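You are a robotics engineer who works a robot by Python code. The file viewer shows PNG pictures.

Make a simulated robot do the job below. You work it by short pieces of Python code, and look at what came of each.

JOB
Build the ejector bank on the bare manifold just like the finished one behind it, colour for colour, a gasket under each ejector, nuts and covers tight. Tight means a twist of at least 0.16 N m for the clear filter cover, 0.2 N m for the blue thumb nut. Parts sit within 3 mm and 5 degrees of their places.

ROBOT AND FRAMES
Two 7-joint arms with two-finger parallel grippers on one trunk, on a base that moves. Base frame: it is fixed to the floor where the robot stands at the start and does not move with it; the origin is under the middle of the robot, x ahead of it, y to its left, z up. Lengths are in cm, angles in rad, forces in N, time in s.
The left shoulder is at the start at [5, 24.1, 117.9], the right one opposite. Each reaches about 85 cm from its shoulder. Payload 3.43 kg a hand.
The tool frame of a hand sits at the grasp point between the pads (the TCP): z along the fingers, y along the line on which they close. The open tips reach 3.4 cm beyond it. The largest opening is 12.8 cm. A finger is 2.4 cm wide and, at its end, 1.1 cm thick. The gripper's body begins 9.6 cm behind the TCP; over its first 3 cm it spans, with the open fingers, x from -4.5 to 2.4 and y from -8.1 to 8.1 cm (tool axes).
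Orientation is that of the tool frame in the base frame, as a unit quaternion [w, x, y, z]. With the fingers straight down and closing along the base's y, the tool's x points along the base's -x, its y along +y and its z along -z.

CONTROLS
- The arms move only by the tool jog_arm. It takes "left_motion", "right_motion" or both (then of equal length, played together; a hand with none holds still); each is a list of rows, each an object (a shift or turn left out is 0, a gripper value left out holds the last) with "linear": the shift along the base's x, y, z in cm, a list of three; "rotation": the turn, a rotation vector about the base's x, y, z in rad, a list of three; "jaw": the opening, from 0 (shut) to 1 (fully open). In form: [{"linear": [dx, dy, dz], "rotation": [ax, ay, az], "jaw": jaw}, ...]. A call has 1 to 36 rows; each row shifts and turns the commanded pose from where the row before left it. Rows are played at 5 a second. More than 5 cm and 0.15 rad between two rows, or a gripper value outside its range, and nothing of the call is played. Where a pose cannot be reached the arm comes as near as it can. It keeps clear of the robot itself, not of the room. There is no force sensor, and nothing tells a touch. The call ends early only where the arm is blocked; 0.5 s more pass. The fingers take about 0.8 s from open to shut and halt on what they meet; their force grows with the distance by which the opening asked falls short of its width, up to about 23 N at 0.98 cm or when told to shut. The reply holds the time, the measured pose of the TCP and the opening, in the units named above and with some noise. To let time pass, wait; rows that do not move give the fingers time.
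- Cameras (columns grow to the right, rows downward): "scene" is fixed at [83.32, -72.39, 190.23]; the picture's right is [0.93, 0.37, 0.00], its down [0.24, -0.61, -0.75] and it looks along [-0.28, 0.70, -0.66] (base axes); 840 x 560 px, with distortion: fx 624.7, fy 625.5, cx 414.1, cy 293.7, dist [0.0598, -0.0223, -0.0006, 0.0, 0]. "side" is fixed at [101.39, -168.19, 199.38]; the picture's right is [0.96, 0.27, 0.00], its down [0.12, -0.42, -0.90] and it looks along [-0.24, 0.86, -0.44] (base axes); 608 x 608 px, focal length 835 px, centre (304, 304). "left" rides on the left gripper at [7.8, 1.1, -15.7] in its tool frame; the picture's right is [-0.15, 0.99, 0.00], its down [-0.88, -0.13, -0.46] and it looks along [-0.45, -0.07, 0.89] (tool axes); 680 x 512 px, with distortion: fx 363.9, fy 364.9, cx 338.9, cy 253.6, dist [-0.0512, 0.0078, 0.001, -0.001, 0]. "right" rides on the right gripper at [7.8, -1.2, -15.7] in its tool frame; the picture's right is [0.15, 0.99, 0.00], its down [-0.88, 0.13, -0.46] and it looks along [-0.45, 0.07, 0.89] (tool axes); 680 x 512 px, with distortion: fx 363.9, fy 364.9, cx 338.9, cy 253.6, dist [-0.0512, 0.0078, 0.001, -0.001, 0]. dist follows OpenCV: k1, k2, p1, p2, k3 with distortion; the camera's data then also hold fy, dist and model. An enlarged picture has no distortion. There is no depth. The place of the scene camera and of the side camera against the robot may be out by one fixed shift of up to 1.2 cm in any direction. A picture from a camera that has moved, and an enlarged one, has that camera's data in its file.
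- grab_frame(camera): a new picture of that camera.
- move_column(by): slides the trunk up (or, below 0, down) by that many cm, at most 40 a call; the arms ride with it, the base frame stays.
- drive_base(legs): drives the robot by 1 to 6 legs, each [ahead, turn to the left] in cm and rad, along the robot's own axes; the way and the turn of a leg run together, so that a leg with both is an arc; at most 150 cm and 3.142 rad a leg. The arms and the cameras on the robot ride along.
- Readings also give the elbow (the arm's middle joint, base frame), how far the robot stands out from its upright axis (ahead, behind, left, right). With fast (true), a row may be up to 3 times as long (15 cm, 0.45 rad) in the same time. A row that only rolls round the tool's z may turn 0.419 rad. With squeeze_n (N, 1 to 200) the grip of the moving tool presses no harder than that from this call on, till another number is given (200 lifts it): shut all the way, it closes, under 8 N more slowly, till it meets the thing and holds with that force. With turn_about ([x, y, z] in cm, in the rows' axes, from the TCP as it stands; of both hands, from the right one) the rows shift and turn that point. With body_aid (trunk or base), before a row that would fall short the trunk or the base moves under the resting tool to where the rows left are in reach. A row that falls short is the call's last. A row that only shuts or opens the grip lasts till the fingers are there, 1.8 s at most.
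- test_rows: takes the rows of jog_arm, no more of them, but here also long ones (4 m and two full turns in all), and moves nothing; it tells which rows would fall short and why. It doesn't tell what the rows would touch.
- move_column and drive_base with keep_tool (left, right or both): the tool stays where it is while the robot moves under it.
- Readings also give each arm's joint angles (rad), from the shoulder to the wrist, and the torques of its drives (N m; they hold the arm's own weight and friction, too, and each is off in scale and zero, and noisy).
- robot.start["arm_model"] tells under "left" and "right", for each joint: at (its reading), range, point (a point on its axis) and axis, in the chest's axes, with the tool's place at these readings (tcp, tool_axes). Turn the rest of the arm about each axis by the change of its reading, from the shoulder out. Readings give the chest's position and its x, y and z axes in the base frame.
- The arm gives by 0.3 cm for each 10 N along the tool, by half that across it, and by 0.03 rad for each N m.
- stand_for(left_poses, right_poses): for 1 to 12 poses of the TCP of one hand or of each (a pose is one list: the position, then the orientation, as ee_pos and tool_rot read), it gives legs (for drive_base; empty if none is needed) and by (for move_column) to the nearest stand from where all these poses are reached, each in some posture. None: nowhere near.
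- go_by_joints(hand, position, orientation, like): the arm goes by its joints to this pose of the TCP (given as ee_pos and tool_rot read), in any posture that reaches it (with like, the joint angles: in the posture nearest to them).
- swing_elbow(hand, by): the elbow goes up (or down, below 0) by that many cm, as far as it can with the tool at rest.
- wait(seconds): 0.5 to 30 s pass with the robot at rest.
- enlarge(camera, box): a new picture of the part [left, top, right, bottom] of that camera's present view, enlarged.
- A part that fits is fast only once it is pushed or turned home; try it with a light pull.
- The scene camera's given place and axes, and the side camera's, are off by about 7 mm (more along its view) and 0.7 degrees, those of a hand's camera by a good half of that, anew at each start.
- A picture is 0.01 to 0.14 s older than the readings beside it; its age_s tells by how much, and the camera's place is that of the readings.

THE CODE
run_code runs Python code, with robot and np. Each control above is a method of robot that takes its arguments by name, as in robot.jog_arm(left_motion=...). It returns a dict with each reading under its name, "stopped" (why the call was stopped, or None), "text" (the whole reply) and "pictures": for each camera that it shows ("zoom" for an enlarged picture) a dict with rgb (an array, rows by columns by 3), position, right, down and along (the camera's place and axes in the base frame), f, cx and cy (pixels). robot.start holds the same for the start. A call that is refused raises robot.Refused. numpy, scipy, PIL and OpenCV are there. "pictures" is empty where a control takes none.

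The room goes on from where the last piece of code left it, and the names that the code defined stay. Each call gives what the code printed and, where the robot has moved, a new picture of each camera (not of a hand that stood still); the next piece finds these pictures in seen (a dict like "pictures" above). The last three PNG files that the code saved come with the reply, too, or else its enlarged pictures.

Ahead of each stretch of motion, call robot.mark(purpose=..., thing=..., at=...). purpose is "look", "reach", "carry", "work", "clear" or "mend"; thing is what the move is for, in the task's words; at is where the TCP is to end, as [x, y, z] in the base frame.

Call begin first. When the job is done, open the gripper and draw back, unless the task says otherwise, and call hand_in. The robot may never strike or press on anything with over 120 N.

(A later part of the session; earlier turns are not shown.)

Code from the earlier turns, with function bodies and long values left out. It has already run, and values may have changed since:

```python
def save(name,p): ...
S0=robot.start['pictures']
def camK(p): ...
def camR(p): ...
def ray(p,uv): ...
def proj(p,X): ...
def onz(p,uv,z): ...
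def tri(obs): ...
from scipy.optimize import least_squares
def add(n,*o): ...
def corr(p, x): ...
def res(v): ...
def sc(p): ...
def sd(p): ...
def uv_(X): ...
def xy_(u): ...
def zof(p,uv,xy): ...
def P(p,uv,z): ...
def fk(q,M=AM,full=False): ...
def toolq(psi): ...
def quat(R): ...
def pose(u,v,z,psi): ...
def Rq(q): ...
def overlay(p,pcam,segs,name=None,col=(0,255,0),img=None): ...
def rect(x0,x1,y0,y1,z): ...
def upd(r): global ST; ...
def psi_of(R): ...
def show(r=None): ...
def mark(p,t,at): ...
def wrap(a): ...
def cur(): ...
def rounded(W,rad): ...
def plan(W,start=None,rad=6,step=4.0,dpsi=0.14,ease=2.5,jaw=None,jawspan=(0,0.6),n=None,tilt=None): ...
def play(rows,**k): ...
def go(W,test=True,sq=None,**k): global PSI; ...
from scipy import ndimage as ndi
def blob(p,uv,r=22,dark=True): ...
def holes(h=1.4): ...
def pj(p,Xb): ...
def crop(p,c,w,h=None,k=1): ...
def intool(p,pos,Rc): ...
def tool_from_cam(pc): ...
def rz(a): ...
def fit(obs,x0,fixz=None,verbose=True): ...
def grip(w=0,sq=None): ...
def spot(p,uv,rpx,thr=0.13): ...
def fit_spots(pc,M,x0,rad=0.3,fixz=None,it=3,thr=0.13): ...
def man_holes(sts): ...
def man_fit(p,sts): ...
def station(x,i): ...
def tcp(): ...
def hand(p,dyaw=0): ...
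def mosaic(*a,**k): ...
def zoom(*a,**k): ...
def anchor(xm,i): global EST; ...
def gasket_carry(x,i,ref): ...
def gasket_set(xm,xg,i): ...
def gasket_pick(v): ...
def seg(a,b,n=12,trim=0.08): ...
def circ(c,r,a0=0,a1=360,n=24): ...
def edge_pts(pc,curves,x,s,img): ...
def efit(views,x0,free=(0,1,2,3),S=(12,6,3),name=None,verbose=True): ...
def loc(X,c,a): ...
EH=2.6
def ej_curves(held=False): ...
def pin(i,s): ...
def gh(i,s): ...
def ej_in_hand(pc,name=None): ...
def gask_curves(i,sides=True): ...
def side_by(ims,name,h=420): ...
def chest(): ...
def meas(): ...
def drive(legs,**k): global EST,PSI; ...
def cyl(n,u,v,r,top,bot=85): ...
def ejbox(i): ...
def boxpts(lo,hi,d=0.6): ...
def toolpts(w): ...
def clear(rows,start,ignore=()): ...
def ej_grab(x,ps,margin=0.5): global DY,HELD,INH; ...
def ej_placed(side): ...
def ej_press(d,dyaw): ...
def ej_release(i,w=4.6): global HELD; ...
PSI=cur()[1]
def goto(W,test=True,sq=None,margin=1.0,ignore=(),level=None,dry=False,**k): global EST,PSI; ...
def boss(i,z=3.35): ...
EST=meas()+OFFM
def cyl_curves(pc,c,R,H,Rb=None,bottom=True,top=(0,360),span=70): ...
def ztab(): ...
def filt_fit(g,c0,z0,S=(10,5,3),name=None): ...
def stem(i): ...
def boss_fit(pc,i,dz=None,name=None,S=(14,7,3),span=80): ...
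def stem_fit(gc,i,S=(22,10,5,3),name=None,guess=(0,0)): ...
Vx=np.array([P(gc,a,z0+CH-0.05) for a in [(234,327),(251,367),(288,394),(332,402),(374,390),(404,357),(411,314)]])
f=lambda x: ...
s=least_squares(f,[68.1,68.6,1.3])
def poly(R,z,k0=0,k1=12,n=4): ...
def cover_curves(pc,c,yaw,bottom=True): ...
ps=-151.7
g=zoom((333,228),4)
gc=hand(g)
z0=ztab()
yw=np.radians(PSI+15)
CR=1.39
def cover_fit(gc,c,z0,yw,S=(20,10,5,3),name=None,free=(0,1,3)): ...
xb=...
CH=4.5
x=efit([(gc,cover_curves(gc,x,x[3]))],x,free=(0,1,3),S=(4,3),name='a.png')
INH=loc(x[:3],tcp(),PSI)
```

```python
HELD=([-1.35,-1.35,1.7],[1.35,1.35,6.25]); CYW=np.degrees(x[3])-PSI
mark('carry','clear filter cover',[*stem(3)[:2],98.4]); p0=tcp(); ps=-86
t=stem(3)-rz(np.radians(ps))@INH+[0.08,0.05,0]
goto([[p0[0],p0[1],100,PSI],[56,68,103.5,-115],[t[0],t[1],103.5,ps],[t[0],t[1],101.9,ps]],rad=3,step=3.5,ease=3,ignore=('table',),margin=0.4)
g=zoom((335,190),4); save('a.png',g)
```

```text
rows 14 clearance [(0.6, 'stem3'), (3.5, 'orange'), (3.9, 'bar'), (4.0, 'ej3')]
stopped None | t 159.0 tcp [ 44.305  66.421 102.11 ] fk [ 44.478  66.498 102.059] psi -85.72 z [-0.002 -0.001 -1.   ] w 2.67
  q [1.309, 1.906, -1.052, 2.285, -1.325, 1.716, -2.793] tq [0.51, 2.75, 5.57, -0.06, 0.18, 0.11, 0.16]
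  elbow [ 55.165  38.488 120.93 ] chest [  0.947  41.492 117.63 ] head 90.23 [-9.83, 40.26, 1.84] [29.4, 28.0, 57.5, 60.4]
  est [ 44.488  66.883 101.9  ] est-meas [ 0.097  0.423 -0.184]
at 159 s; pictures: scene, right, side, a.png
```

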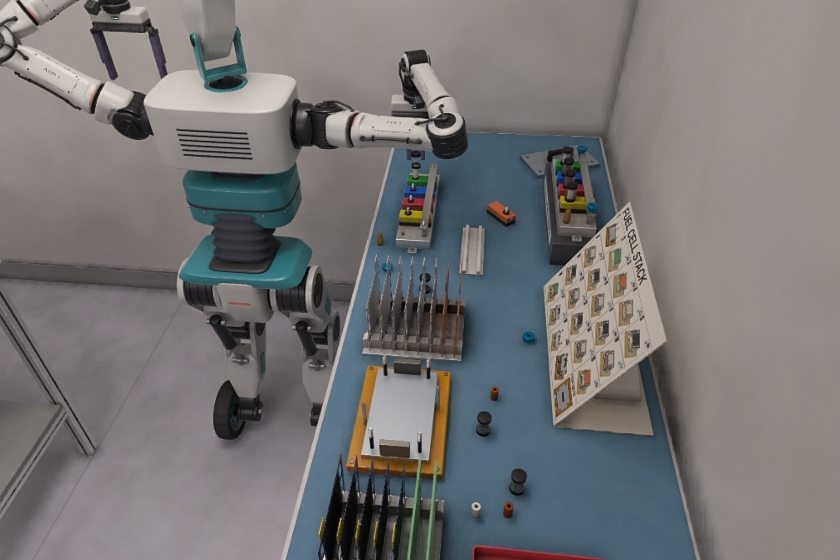

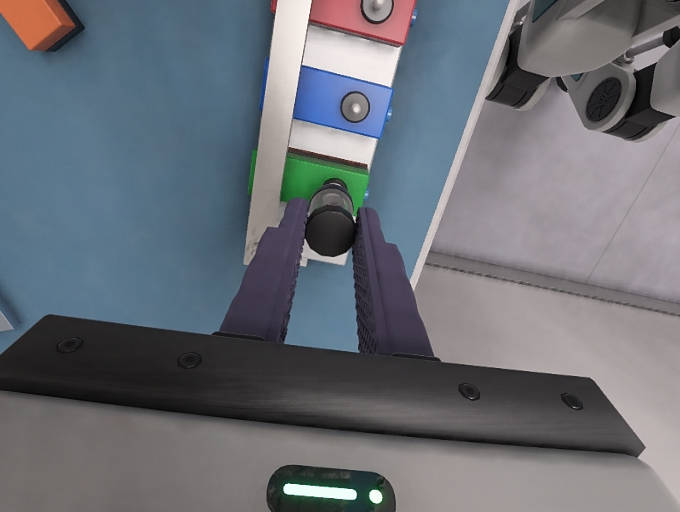

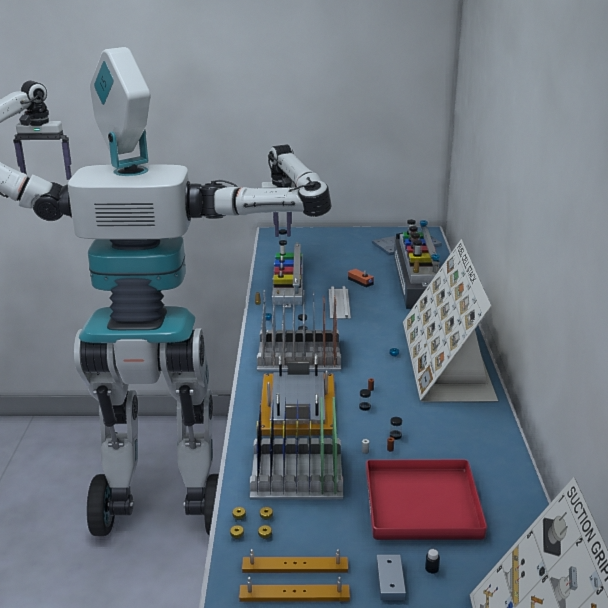

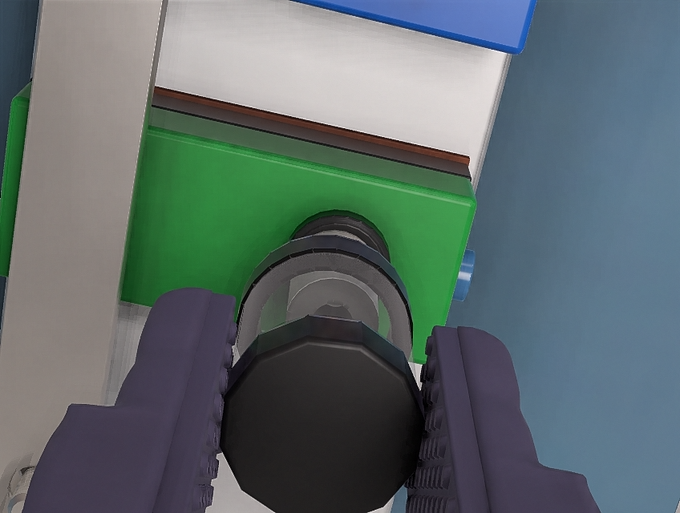

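```python
def chroma(pc):
    q=dict(pc); im=np.asarray(pc['rgb']).astype(float); s=im.sum(2,keepdims=True)+25; q['rgb']=np.clip(im/s*400,0,255); return q
def boss_sil(pc,c,near=(-80,80),far=(100,260)):
    d=uv_(pc['position'])-np.array(c[:3]); a=np.degrees(np.arctan2(d[1],d[0])); C=[]
    if near: C.append(circ([0,0,-0.4],1.0,a+near[0],a+near[1],20))
    if far: C.append(circ([0,0,-0.04],1.0,a+far[0],a+far[1],20))
    return C
def boss_fit(pc,i,guess=(0,0),S=(16,8,4),name=None,**k):
    dz=(EST-meas())[2]+0.15; c=stem(i)+[guess[0],guess[1],dz]
    x=efit([(chroma(pc),boss_sil(pc,c,**k))],[*c,0],free=(0,1),S=S,name=name); print('  boss',i,'off',x[:3]-stem(i)); return x
m=mosaic((220,0,446,256),zoom=3); pc=hand(m)
x2=boss_fit(pc,2); o=(x2[:3]-stem(2))[:2]
x3=boss_fit(hand(g),3,guess=o,far=None,near=(-65,65),S=(8,4,3),name='a.png')
x=cover_fit(hand(m),EST,EST[2]+INH[2],np.radians(PSI+CYW),S=(5,3)); print('in hand',loc(x[:3],tcp(),PSI))
C=[seg([-1.0,1.7,1.0],[4.2,1.7,1.0],16),seg([4.3,-1.6,EH-.08],[4.3,1.3,EH-.08],8),seg([-1.2,-1.68,EH-.03],[0,-1.68,EH-.03],6),seg([-4.3,-1.5,EH-.08],[-4.3,1.5,EH-.08],8)]
xe=efit([(chroma(hand(g)),C)],[x3[0]+2,x3[1],x3[2]-3.0,np.pi],S=(6,3),name='b.png'); print(xe[:3]+[-2,0,3]-stem(3))
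```

```text
efit [44.293 61.105 92.066] yaw 0.00 n 40 med 0.95 in 0.55
  boss 2 off [-0.047  0.335 -0.034]
efit [44.378 67.176 92.066] yaw 0.00 n 20 med 0.75 in 0.65
  boss 3 off [-0.042  0.356 -0.034]
in hand [ 0.02   0.018 -6.249]
efit [ -637.106  1171.159 -4702.454] yaw 268.92 n 7 med 0.15 in 0.86
[ -683.526  1104.339 -4791.554]
at 159 s; pictures: a.png, b.png
```

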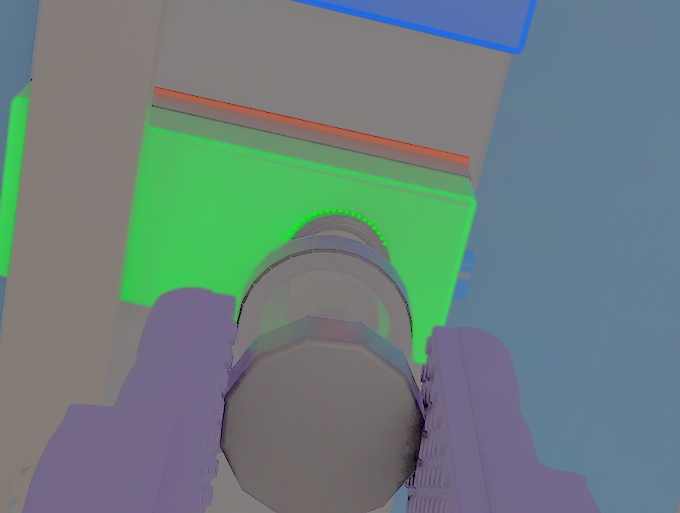

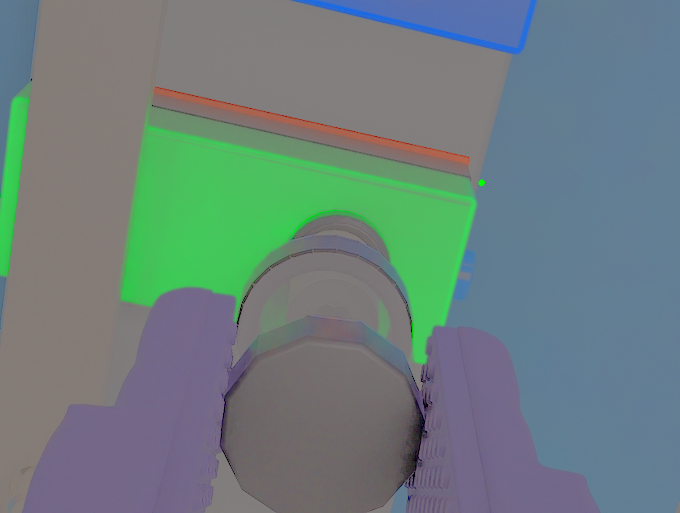

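```python
t=EST+[-0.13,0.29,0]; zt=92.066-INH[2]-0.15
goto([[t[0],t[1],EST[2]-0.4,PSI],[t[0],t[1],zt,PSI]],step=0.8,rad=0.2,margin=-9)
def peek(i,name='a.png',hc=(333,200)):
    g=zoom(hc,4); c=proj(sd(S0['side']),xy_(stem(i)+[0,0,1.5]))[0]; b=zoom(c,14,'side'); side_by([g,b],name,480); return g,b
g,b=peek(3); print('bottom at',meas()[2]+INH[2])
```

```text
rows 8 clearance [(-0.6, 'stem3'), (0.2, 'ej3'), (2.4, 'bar'), (3.2, 'manifold')]
stopped None | t 160.9 tcp [44.126 66.676 98.7  ] fk [44.164 66.517 98.608] psi -85.82 z [-0.001  0.002 -1.   ] w 2.67
  q [1.281, 1.911, -1.162, 2.311, -1.407, 1.604, -2.787] tq [-1.23, 2.52, 2.7, 0.94, 0.06, -0.26, 0.17]
  elbow [ 55.165  38.488 120.93 ] chest [  0.851  41.217 117.58 ] head 90.22 [-9.83, 40.26, 1.84] [29.7, 28.0, 57.5, 60.2]
  est [44.358 67.173 98.165] est-meas [ 0.214  0.576 -0.49 ]
bottom at 92.40559799945078
at 161 s; pictures: scene, right, side, a.png
```

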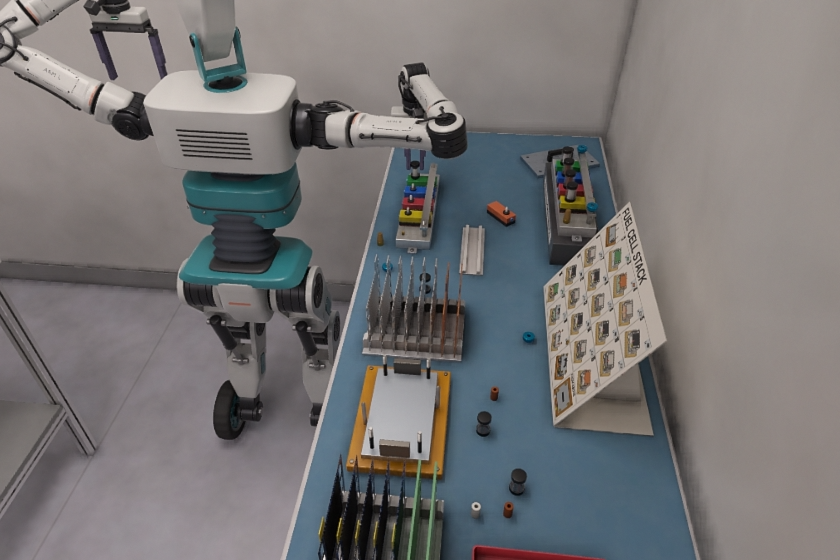

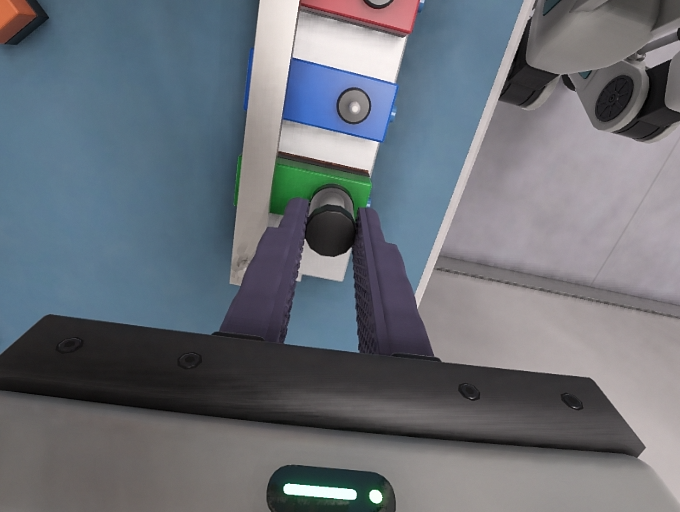

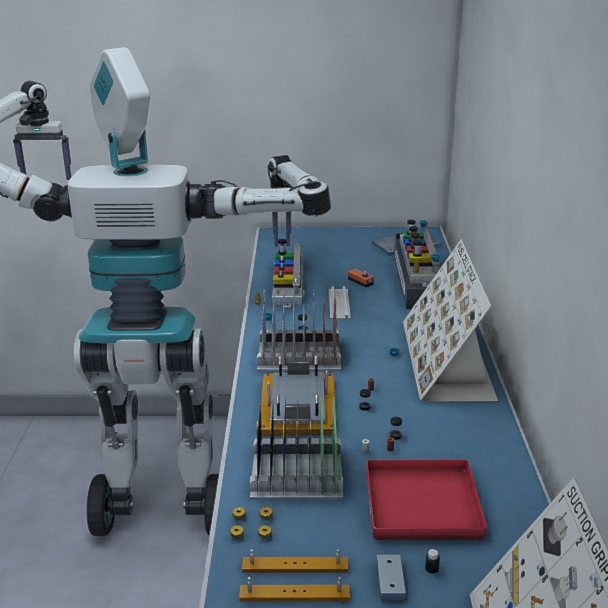

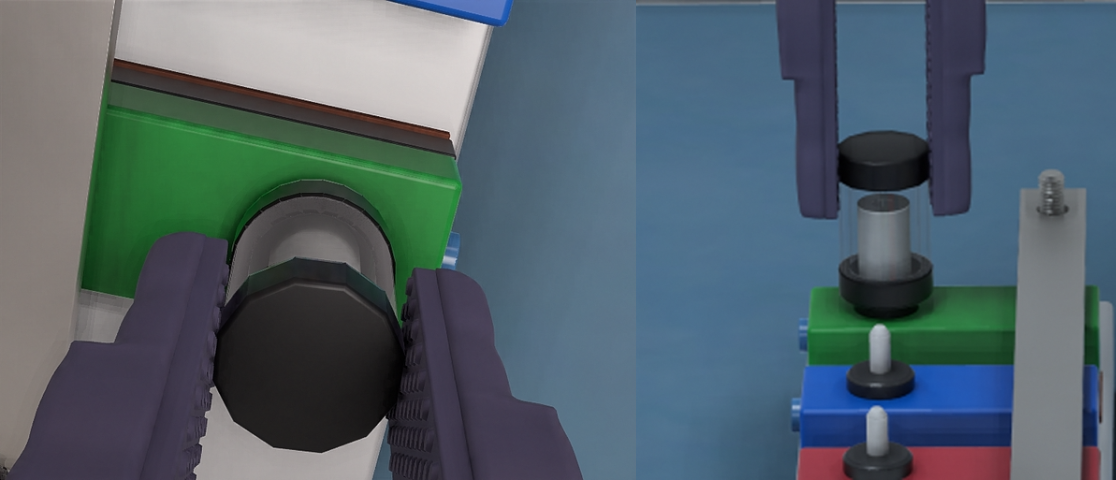

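```python
m=mosaic((220,0,446,256),zoom=3); pc=hand(m)
x2=boss_fit(pc,2,guess=(0,0.35)); xc=cover_fit(pc,EST,EST[2]+INH[2],np.radians(PSI+CYW),S=(5,3)); print('in hand',loc(xc[:3],tcp(),PSI))
print('cover - green axis',xc[:2]-(x2[:2]+(stem(3)-stem(2))[:2]+[0.005,0.02]))
c=proj(sc(S0['scene']),xy_(stem(3)+[0,0,1.5]))[0]; a=zoom(c,16,'scene'); c=proj(sc(S0['scene']),xy_([86.6,49.4,101]))[0]; a2=zoom(c,16,'scene'); side_by([a,a2],'a.png',480)
```

```text
efit [44.378 61.149 91.76 ] yaw 0.00 n 40 med 0.98 in 0.53
  boss 2 off [ 0.038  0.379 -0.34 ]
in hand [ 0.019  0.014 -6.249]
cover - green axis [-0.089 -0.064]
at 161 s; pictures: a.png
```

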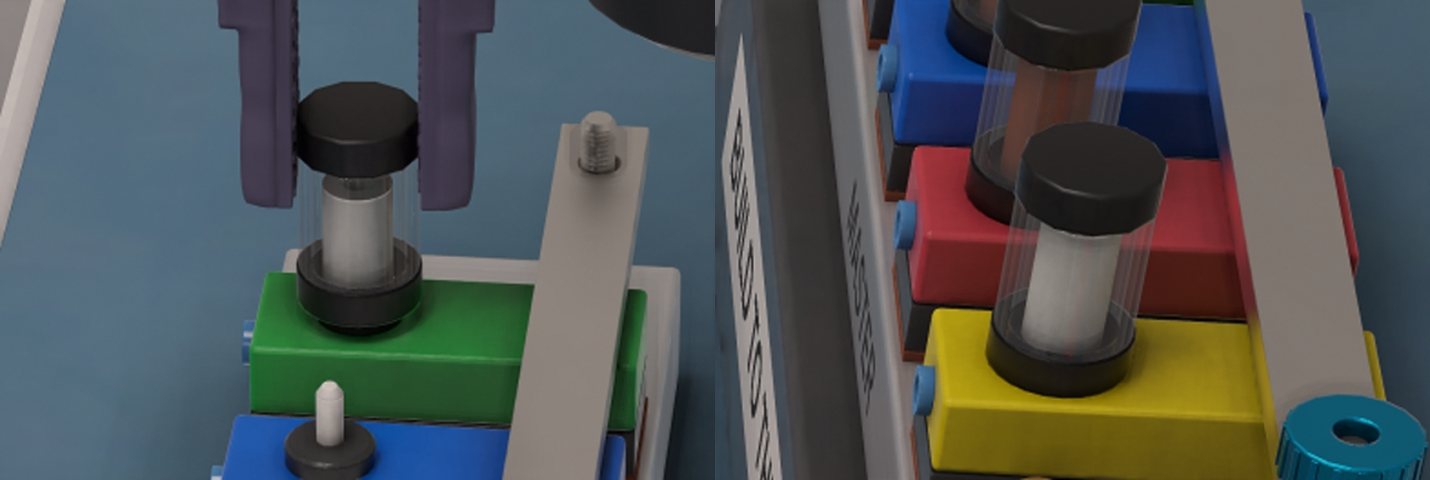

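```python
def screw(deg,dz=0,ecc=0.08,rate=0.25,sq=None,shift=(0,0),tail=True):
    """clockwise about the held part's axis, ecc cm ahead of the wrist axis"""
    global PSI,EST
    n=max(2,int(np.ceil(abs(np.radians(deg))/rate))+1); w=np.ones(n); w[0]=w[-1]=0.5; w/=w.sum(); rows=[]; ps=np.radians(PSI); tot=np.zeros(3)
    for k in w:
        a=-np.radians(deg)*k; d=(rz(ps)-rz(ps+a))@[ecc,0,0]+np.array([shift[0],shift[1],dz])*k; ps+=a; tot+=d
        rows.append({'linear':[float(b) for b in xy_(d)],'rotation':[0.,0.,float(a)]})
    t=robot.test_rows(right_motion=rows)['text']
    if 'every row' not in t: raise RuntimeError(t)
    r=play(rows,**({} if sq is None else {'squeeze_n':sq})); PSI-=deg; EST=EST+tot
    print('  PSI',PSI,'lag',np.degrees(wrap(np.radians(cur()[1]-PSI))).round(2),'est-meas',EST-meas(),'z',meas()[2].round(2),'tq7',r['right_joint torques'][6])
    if r['stopped']: raise RuntimeError(r['stopped'])
    return r
mark('work','clear filter cover',[*stem(3)[:2],98.1])
screw(120,dz=-0.1,shift=(0.03,-0.05))
g,b=peek(3)
```

```text
stopped None | t 163.2 tcp [44.343 66.597 98.7  ] fk [44.214 66.496 98.589] psi 154.48 z [-0.002  0.005 -1.   ] w 2.67
  q [1.241, 1.927, -1.154, 2.316, -1.414, 1.567, -0.707] tq [-0.76, 3.58, 2.57, 0.64, -0.51, -0.26, 0.23]
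  elbow [ 54.735  38.242 121.74 ] chest [  0.802  41.303 118.09 ] head 90.23 [-9.83, 40.26, 1.84] [31.9, 28.0, 57.7, 60.1]
  PSI -206 lag 0.48 est-meas [ 0.187  0.461 -0.58 ] z 98.64 tq7 0.23
at 163 s; pictures: scene, right, side, a.png
```

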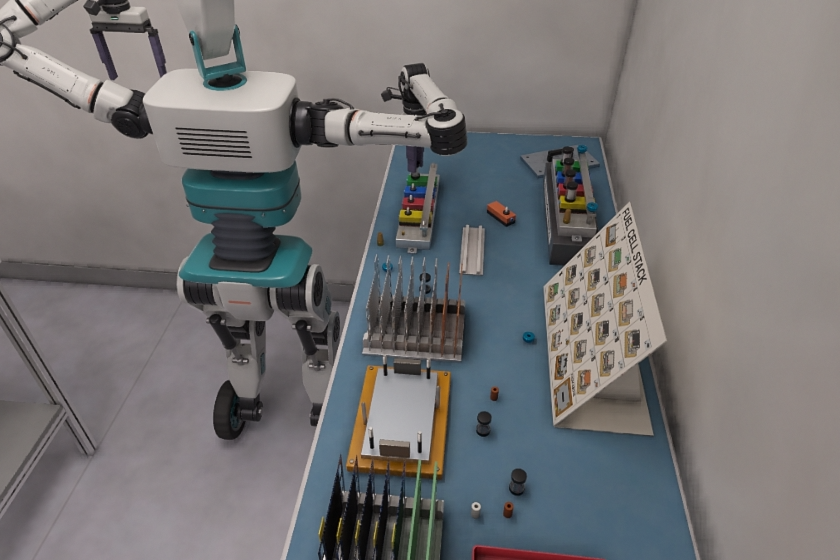

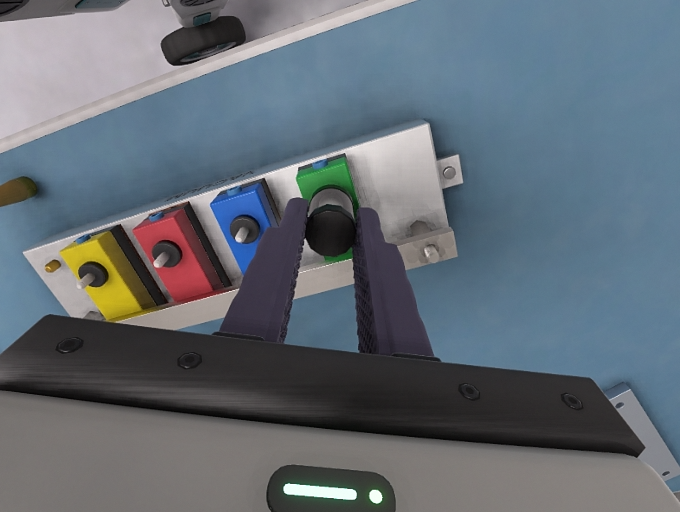

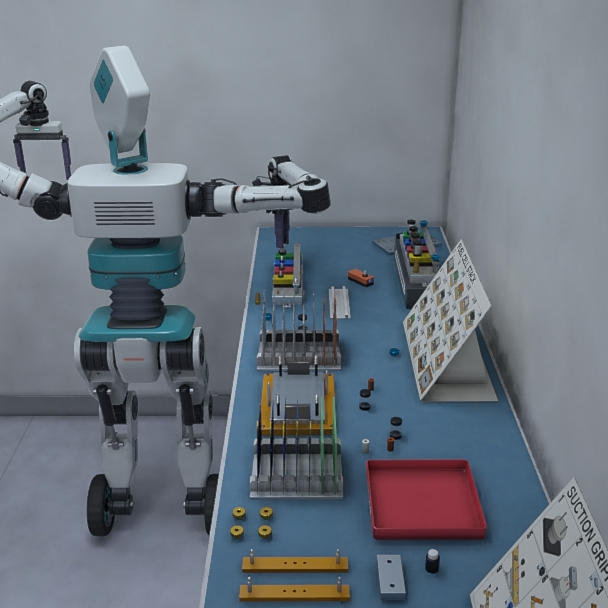

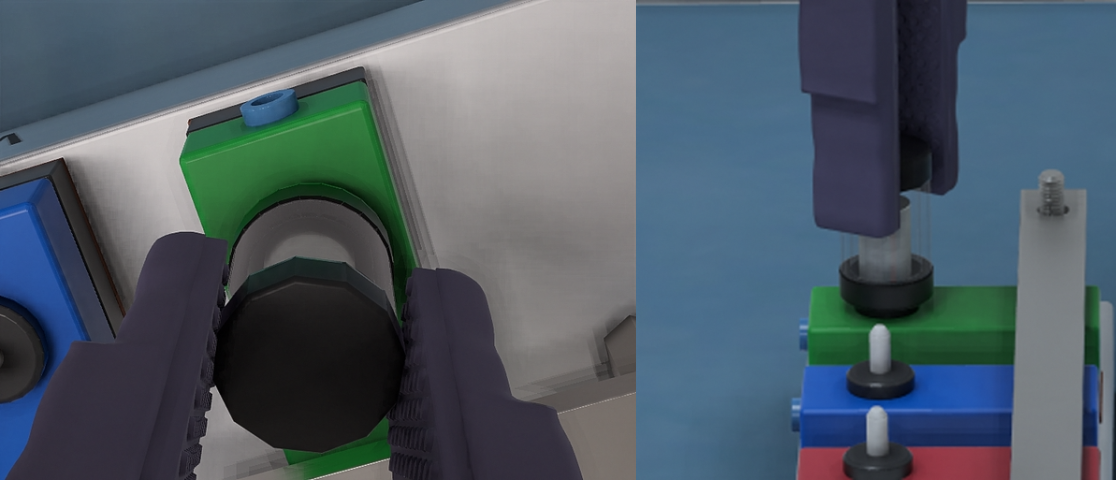

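```python
b_prev=b
screw(105,dz=-0.05)
g,b=peek(3)
def vprof(b,u0,u1): return np.asarray(b['rgb']).astype(float)[:,u0:u1].mean((1,2))
def ring_edge(b):
    p=vprof(b,305,325); d=np.diff(ndi.gaussian_filter1d(p,1)); return [(int(k),round(d[k],1)) for k in range(300,430) if abs(d[k])>1.2 and abs(d[k])>=abs(d[k-1]) and abs(d[k])>=abs(d[k+1])]
print(ring_edge(b_prev),ring_edge(b))
```

```text
stopped None | t 165.2 tcp [44.253 66.611 98.51 ] fk [44.102 66.663 98.542] psi 49.39 z [ 0.004  0.001 -1.   ] w 2.67
  q [1.168, 1.932, -1.094, 2.32, -1.407, 1.546, 1.131] tq [-0.8, 2.78, 2.86, 0.17, -0.07, -0.69, 0.18]
  elbow [ 54.701  38.345 122.35 ] chest [  0.79  41.41 117.98] head 90.22 [-9.83, 40.26, 1.84] [33.9, 28.0, 57.7, 60.1]
  PSI -311 lag 0.39 est-meas [ 0.164  0.346 -0.512] z 98.53 tq7 0.18
[(300, np.float64(7.5)), (317, np.float64(1.3)), (332, np.float64(-1.8)), (336, np.float64(-2.6)), (343, np.float64(-2.5)), (349, np.float64(-1.3)), (359, np.float64(-7.0)), (363, np.float64(2.0)), (390, np.float64(-3.7)), (403, np.float64(3.9)), (410, np.float64(20.4)), (428, np.float64(-1.9))] [(334, np.float64(-1.5)), (339, np.float64(-2.5)), (352, np.float64(-3.0)), (358, np.float64(-8.2)), (394, np.float64(-4.2)), (404, np.float64(4.3)), (410, np.float64(20.2)), (428, np.float64(-2.1))]
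at 165 s; pictures: scene, right, side, a.png
```

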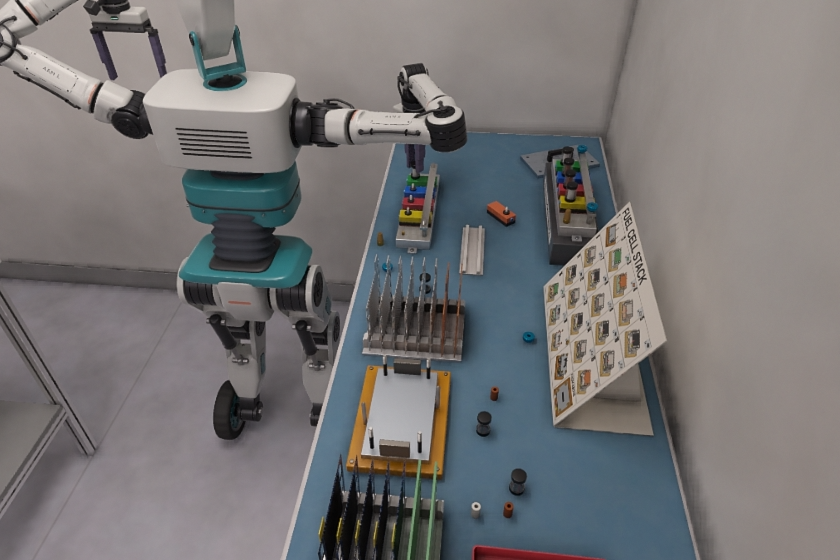

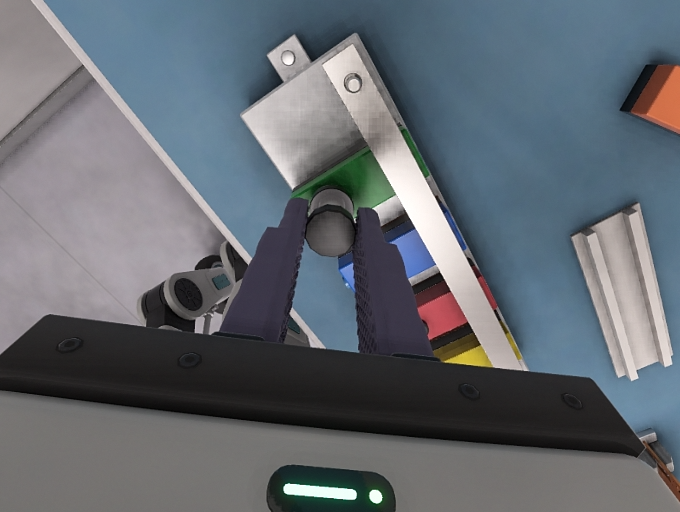

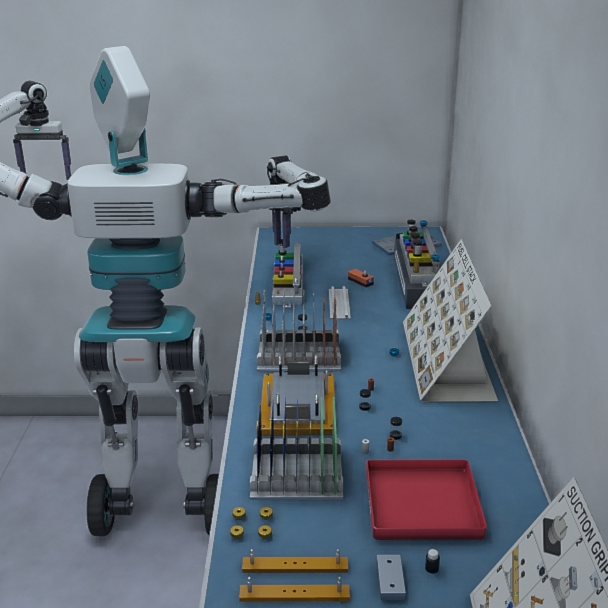

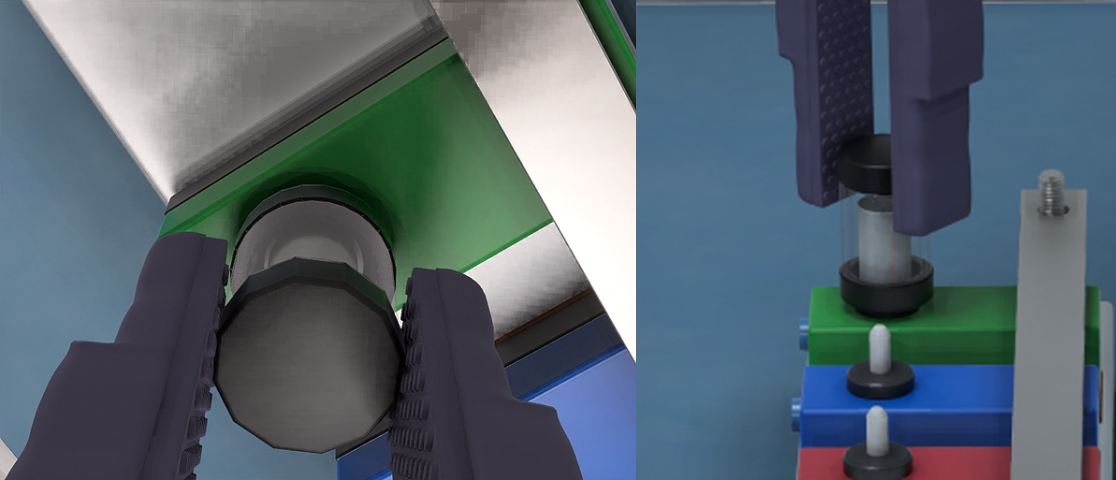

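```python
b_prev=b
screw(100,dz=-0.03)
g,b=peek(3); print(ring_edge(b))
```

```text
stopped None | t 167.2 tcp [44.238 66.594 98.54 ] fk [44.1   66.671 98.434] psi -50.72 z [ 0.  0. -1.] w 2.67
  q [1.08, 1.943, -1.025, 2.314, -1.388, 1.518, 2.875] tq [-0.1, 3.83, 2.71, 0.57, -0.19, -0.69, 0.21]
  elbow [ 54.541  38.865 123.32 ] chest [  0.793  41.347 117.8  ] head 90.23 [-9.83, 40.26, 1.84] [31.1, 28.0, 57.6, 60.1]
  PSI -411 lag 0.28 est-meas [ 0.174  0.473 -0.502] z 98.49 tq7 0.21
[(340, np.float64(-2.7)), (352, np.float64(-2.2)), (360, np.float64(-7.9)), (393, np.float64(-3.9)), (398, np.float64(-2.6)), (402, np.float64(5.9)), (410, np.float64(20.5)), (428, np.float64(-2.0))]
at 167 s; pictures: scene, right, side, a.png
```

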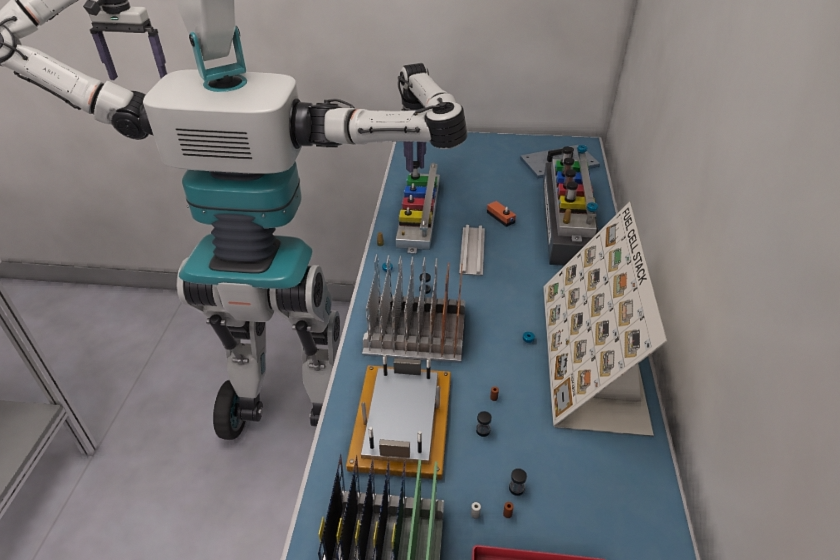

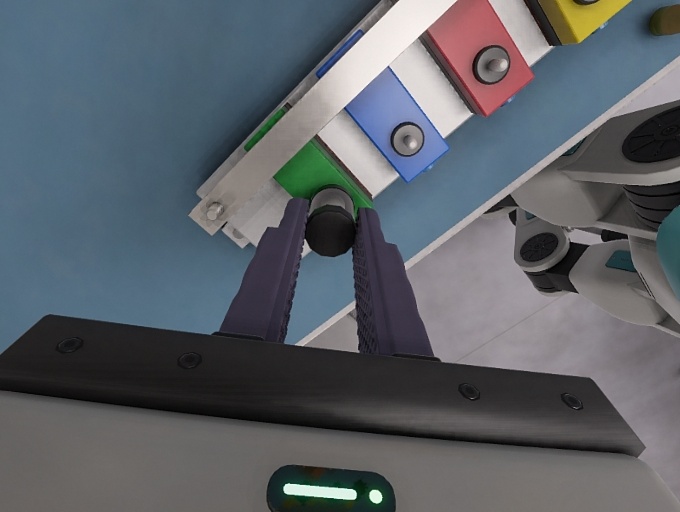

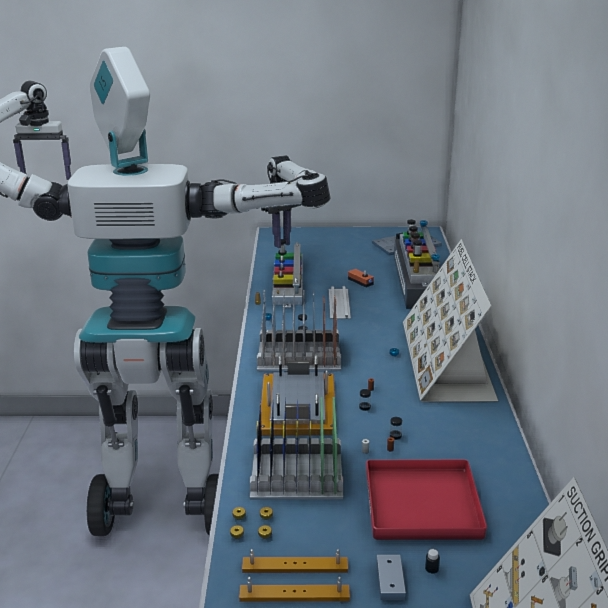

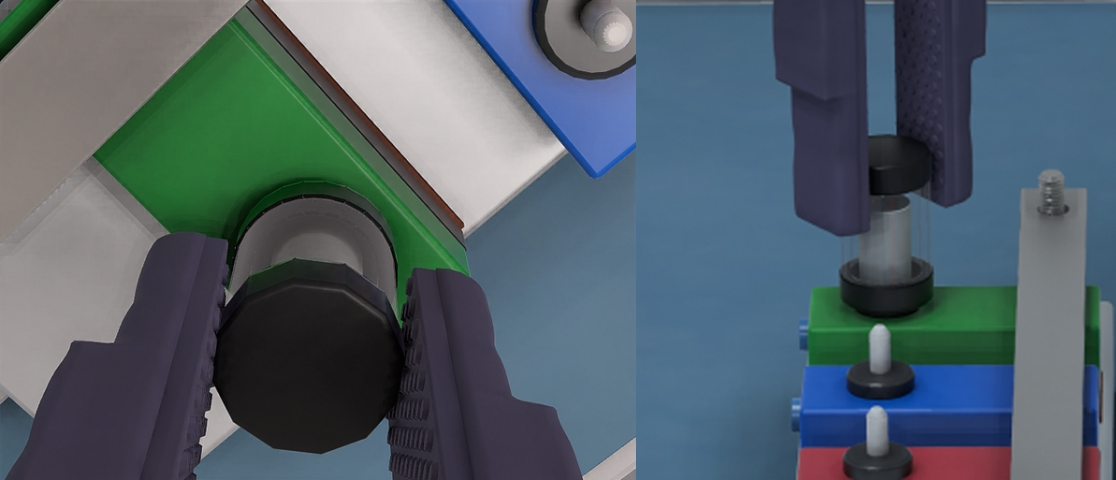

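```python
def unwind(deg,w,dz=0.3,shift=(0,0)):
    global HELD,EST
    HELD=None
    play([{'jaw':w/12.8,'linear':[0,0,dz/2]},{'linear':[0,0,dz/2]},{'jaw':w/12.8}]); EST=EST+[0,0,dz]
    screw(-deg,rate=0.40,shift=shift)
unwind(330,3.8)
g=zoom((333,228),4); gc=hand(g); zc=92.4-0.17+(EST-meas())[2]
x=cover_fit(gc,EST,zc,np.radians(PSI+CYW)); x=efit([(gc,cover_curves(gc,x,x[3],False))],x,free=(0,1,3),S=(4,3),name='a.png'); print(loc(x[:3],tcp(),PSI),(np.degrees(x[3])-PSI)%30)
```

```text
stopped None | t 167.8 tcp [44.219 66.827 98.48 ] fk [44.247 66.711 98.305] psi -50.72 z [-0.001 -0.002 -1.   ] w 3.76
  q [1.079, 1.941, -1.025, 2.311, -1.388, 1.517, 2.875] tq [0.87, 5.56, 5.05, 0.69, -0.01, -0.1, 0.21]
  elbow [ 54.696  38.709 123.27 ] chest [  0.941  41.317 117.75 ] head 90.23 [-9.83, 40.27, 1.84] [31.2, 28.0, 57.5, 60.2]
stopped None | t 171.5 tcp [44.191 66.876 98.51 ] fk [44.308 66.788 98.414] psi -80.54 z [-0.001  0.001 -1.   ] w 3.76
  q [1.332, 1.902, -1.223, 2.314, -1.433, 1.606, -2.875] tq [0.87, 2.87, 5.19, 0.91, 0.01, -0.1, 0.19]
  elbow [ 54.851  38.439 120.74 ] chest [  1.     41.384 118.   ] head 90.23 [-9.83, 40.26, 1.84] [29.9, 28.0, 57.6, 60.3]
  PSI -81 lag 0.46 est-meas [ 0.132  0.29  -0.178] z 98.46 tq7 0.19
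efit [44.357 66.993 92.052] yaw -64.77 n 20 med 0.05 in 1.00
[ 0.123 -0.044 -6.232] 16.23143180815886
at 171 s; pictures: scene, right, side, a.png
```

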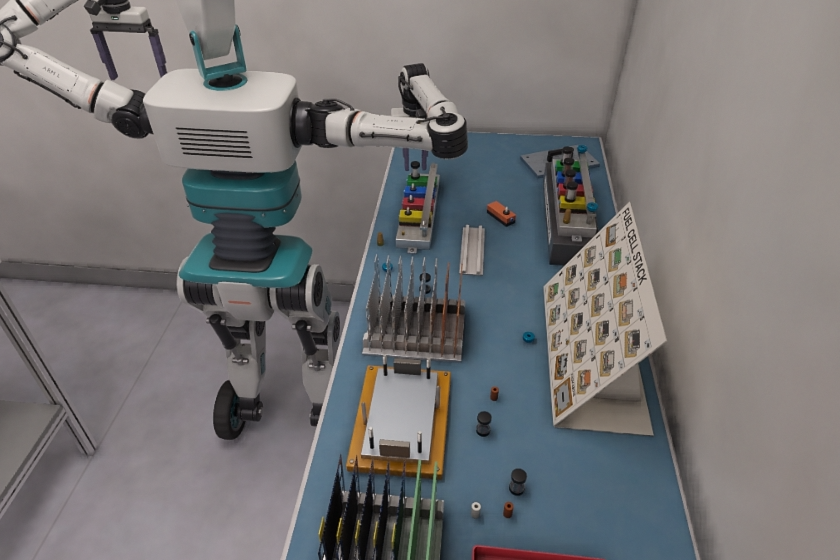

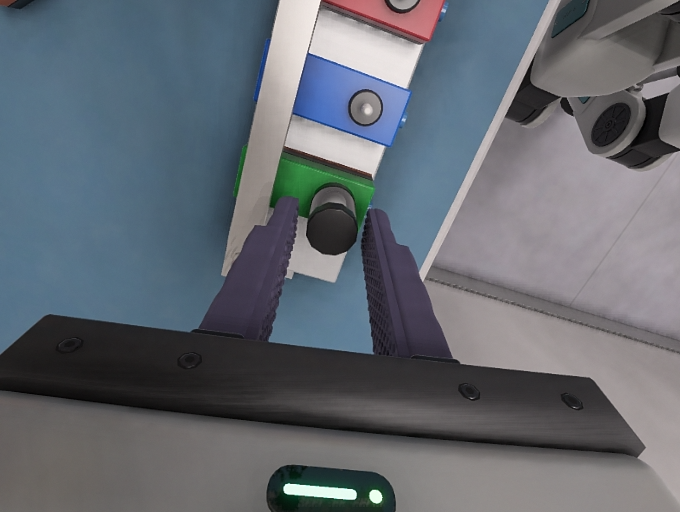

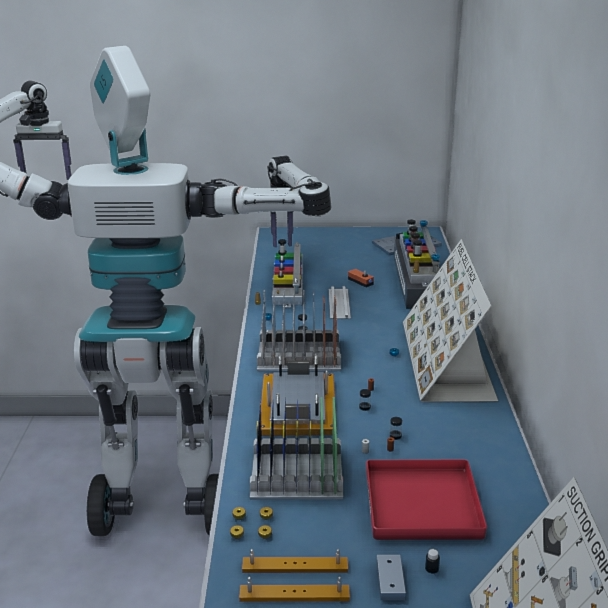

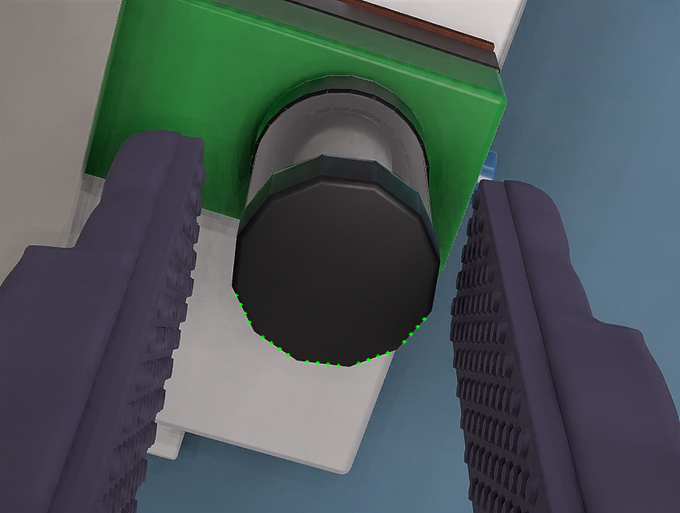

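```python
def regrip(x,sq,dz=-0.0,ax=-0.05):
    global EST
    d=x[:3]-EST-rz(np.radians(PSI))@[ax,0,0]; d[2]=dz
    play([{'linear':[float(a) for a in xy_(d)]},{'jaw':0}],squeeze_n=sq); EST=EST+d
regrip(x,10)
screw(165,dz=-0.15,ecc=0.03)
g,b=peek(3); print(ring_edge(b))
```

```text
stopped None | t 172.8 tcp [44.249 66.633 98.48 ] fk [44.3   66.63  98.375] psi -80.70 z [ 0.  0. -1.] w 2.71
  q [1.33, 1.909, -1.223, 2.321, -1.435, 1.602, -2.873] tq [1.02, 2.82, 5.16, 0.59, 0.06, 0.04, 0.15]
  elbow [ 55.106  38.732 120.9  ] chest [  1.     41.384 118.   ] head 90.23 [-9.83, 40.26, 1.84] [29.7, 28.0, 57.6, 60.3]
stopped None | t 175.8 tcp [44.122 66.47  98.33 ] fk [44.282 66.346 98.351] psi 114.14 z [-0.002  0.001 -1.   ] w 2.71
  q [1.206, 1.936, -1.122, 2.321, -1.405, 1.559, -0.002] tq [0.37, 4.42, 5.09, 0.42, 0.21, -0.05, 0.21]
  elbow [ 54.803  38.224 122.09 ] chest [  0.934  41.33  117.76 ] head 90.23 [-9.83, 40.26, 1.84] [33.8, 28.0, 57.5, 60.1]
  PSI -246 lag 0.14 est-meas [ 0.18   0.479 -0.206] z 98.34 tq7 0.21
[(339, np.float64(-1.6)), (345, np.float64(-2.0)), (349, np.float64(-1.3)), (358, np.float64(-2.1)), (364, np.float64(-9.3)), (398, np.float64(-4.0)), (401, np.float64(-2.7)), (404, np.float64(7.9)), (410, np.float64(19.7)), (422, np.float64(-1.3)), (428, np.float64(-2.0))]
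at 176 s; pictures: scene, right, side, a.png
```

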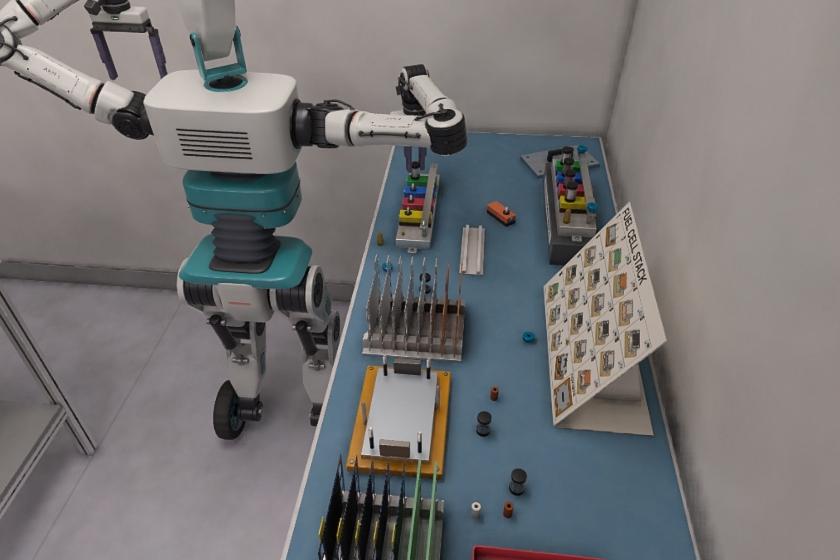

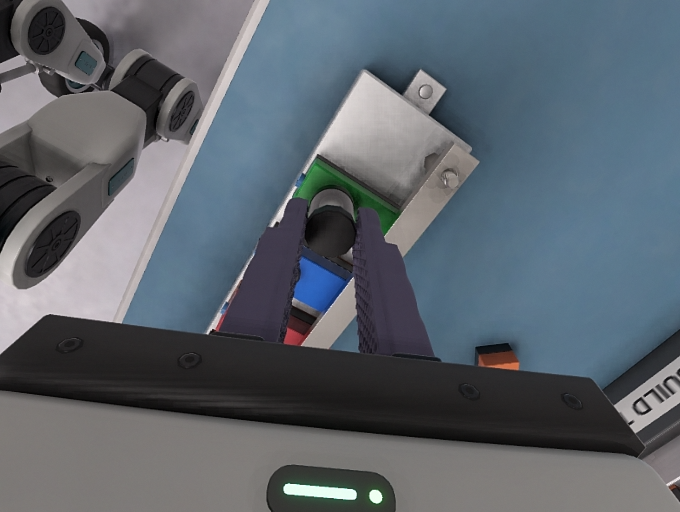

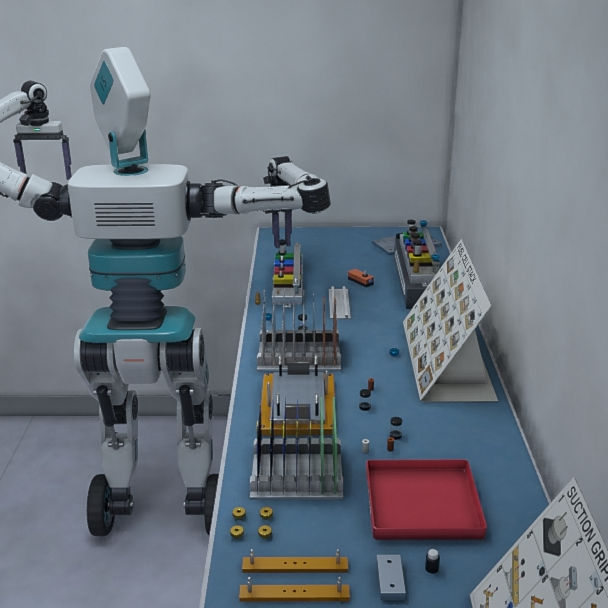

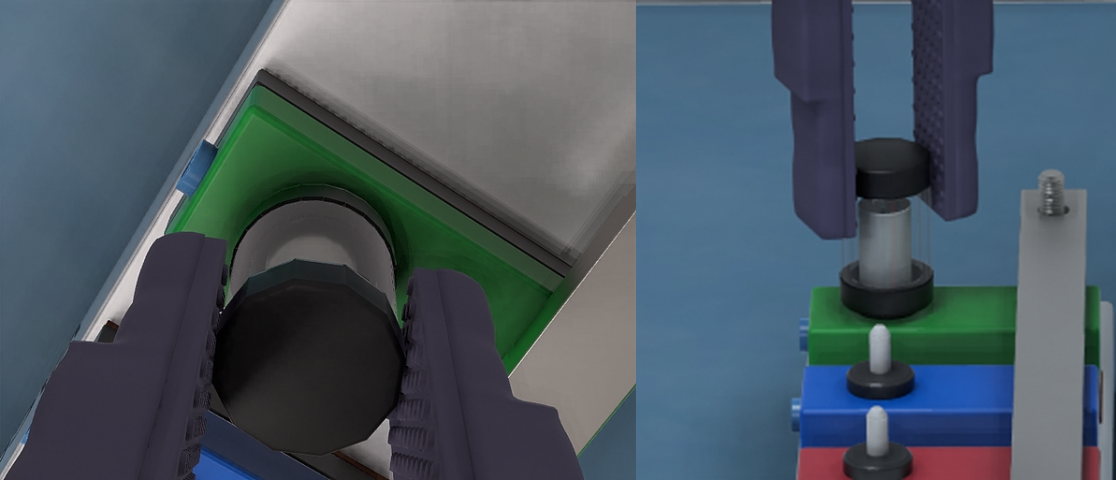

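```python
def flats(g):
    gc=hand(g); x=cover_fit(gc,EST,EST[2]+INH[2],np.radians(PSI+CYW),S=(8,5,3)); a=(np.degrees(x[3])-cur()[1])%30; print('  flats at',round(a,1),loc(x[:3],tcp(),PSI)); return a
screw(164,dz=-0.12,ecc=0.03)
g,b=peek(3); print(ring_edge(b)); flats(g)
```

```text
stopped None | t 179.0 tcp [44.23  66.524 98.31 ] fk [44.066 66.502 98.346] psi -50.00 z [ 0.003 -0.002 -1.   ] w 2.71
  q [1.084, 1.946, -1.033, 2.321, -1.393, 1.513, 2.866] tq [0.3, 5.0, 4.33, 0.56, 0.18, -0.06, 0.2]
  elbow [ 54.31   38.586 123.54 ] chest [  0.838  41.283 117.87 ] head 90.22 [-9.83, 40.26, 1.84] [31.0, 28.0, 57.6, 60.1]
  PSI -410 lag 0.0 est-meas [ 0.202  0.425 -0.313] z 98.33 tq7 0.2
[(305, np.float64(1.6)), (344, np.float64(-1.9)), (349, np.float64(-1.7)), (360, np.float64(-1.7)), (367, np.float64(-7.0)), (400, np.float64(-3.7)), (404, np.float64(9.4)), (411, np.float64(18.2)), (422, np.float64(-1.4)), (428, np.float64(-1.8))]
  flats at 16.0 [-0.031  0.016 -6.249]
at 179 s; pictures: scene, right, side, a.png
```

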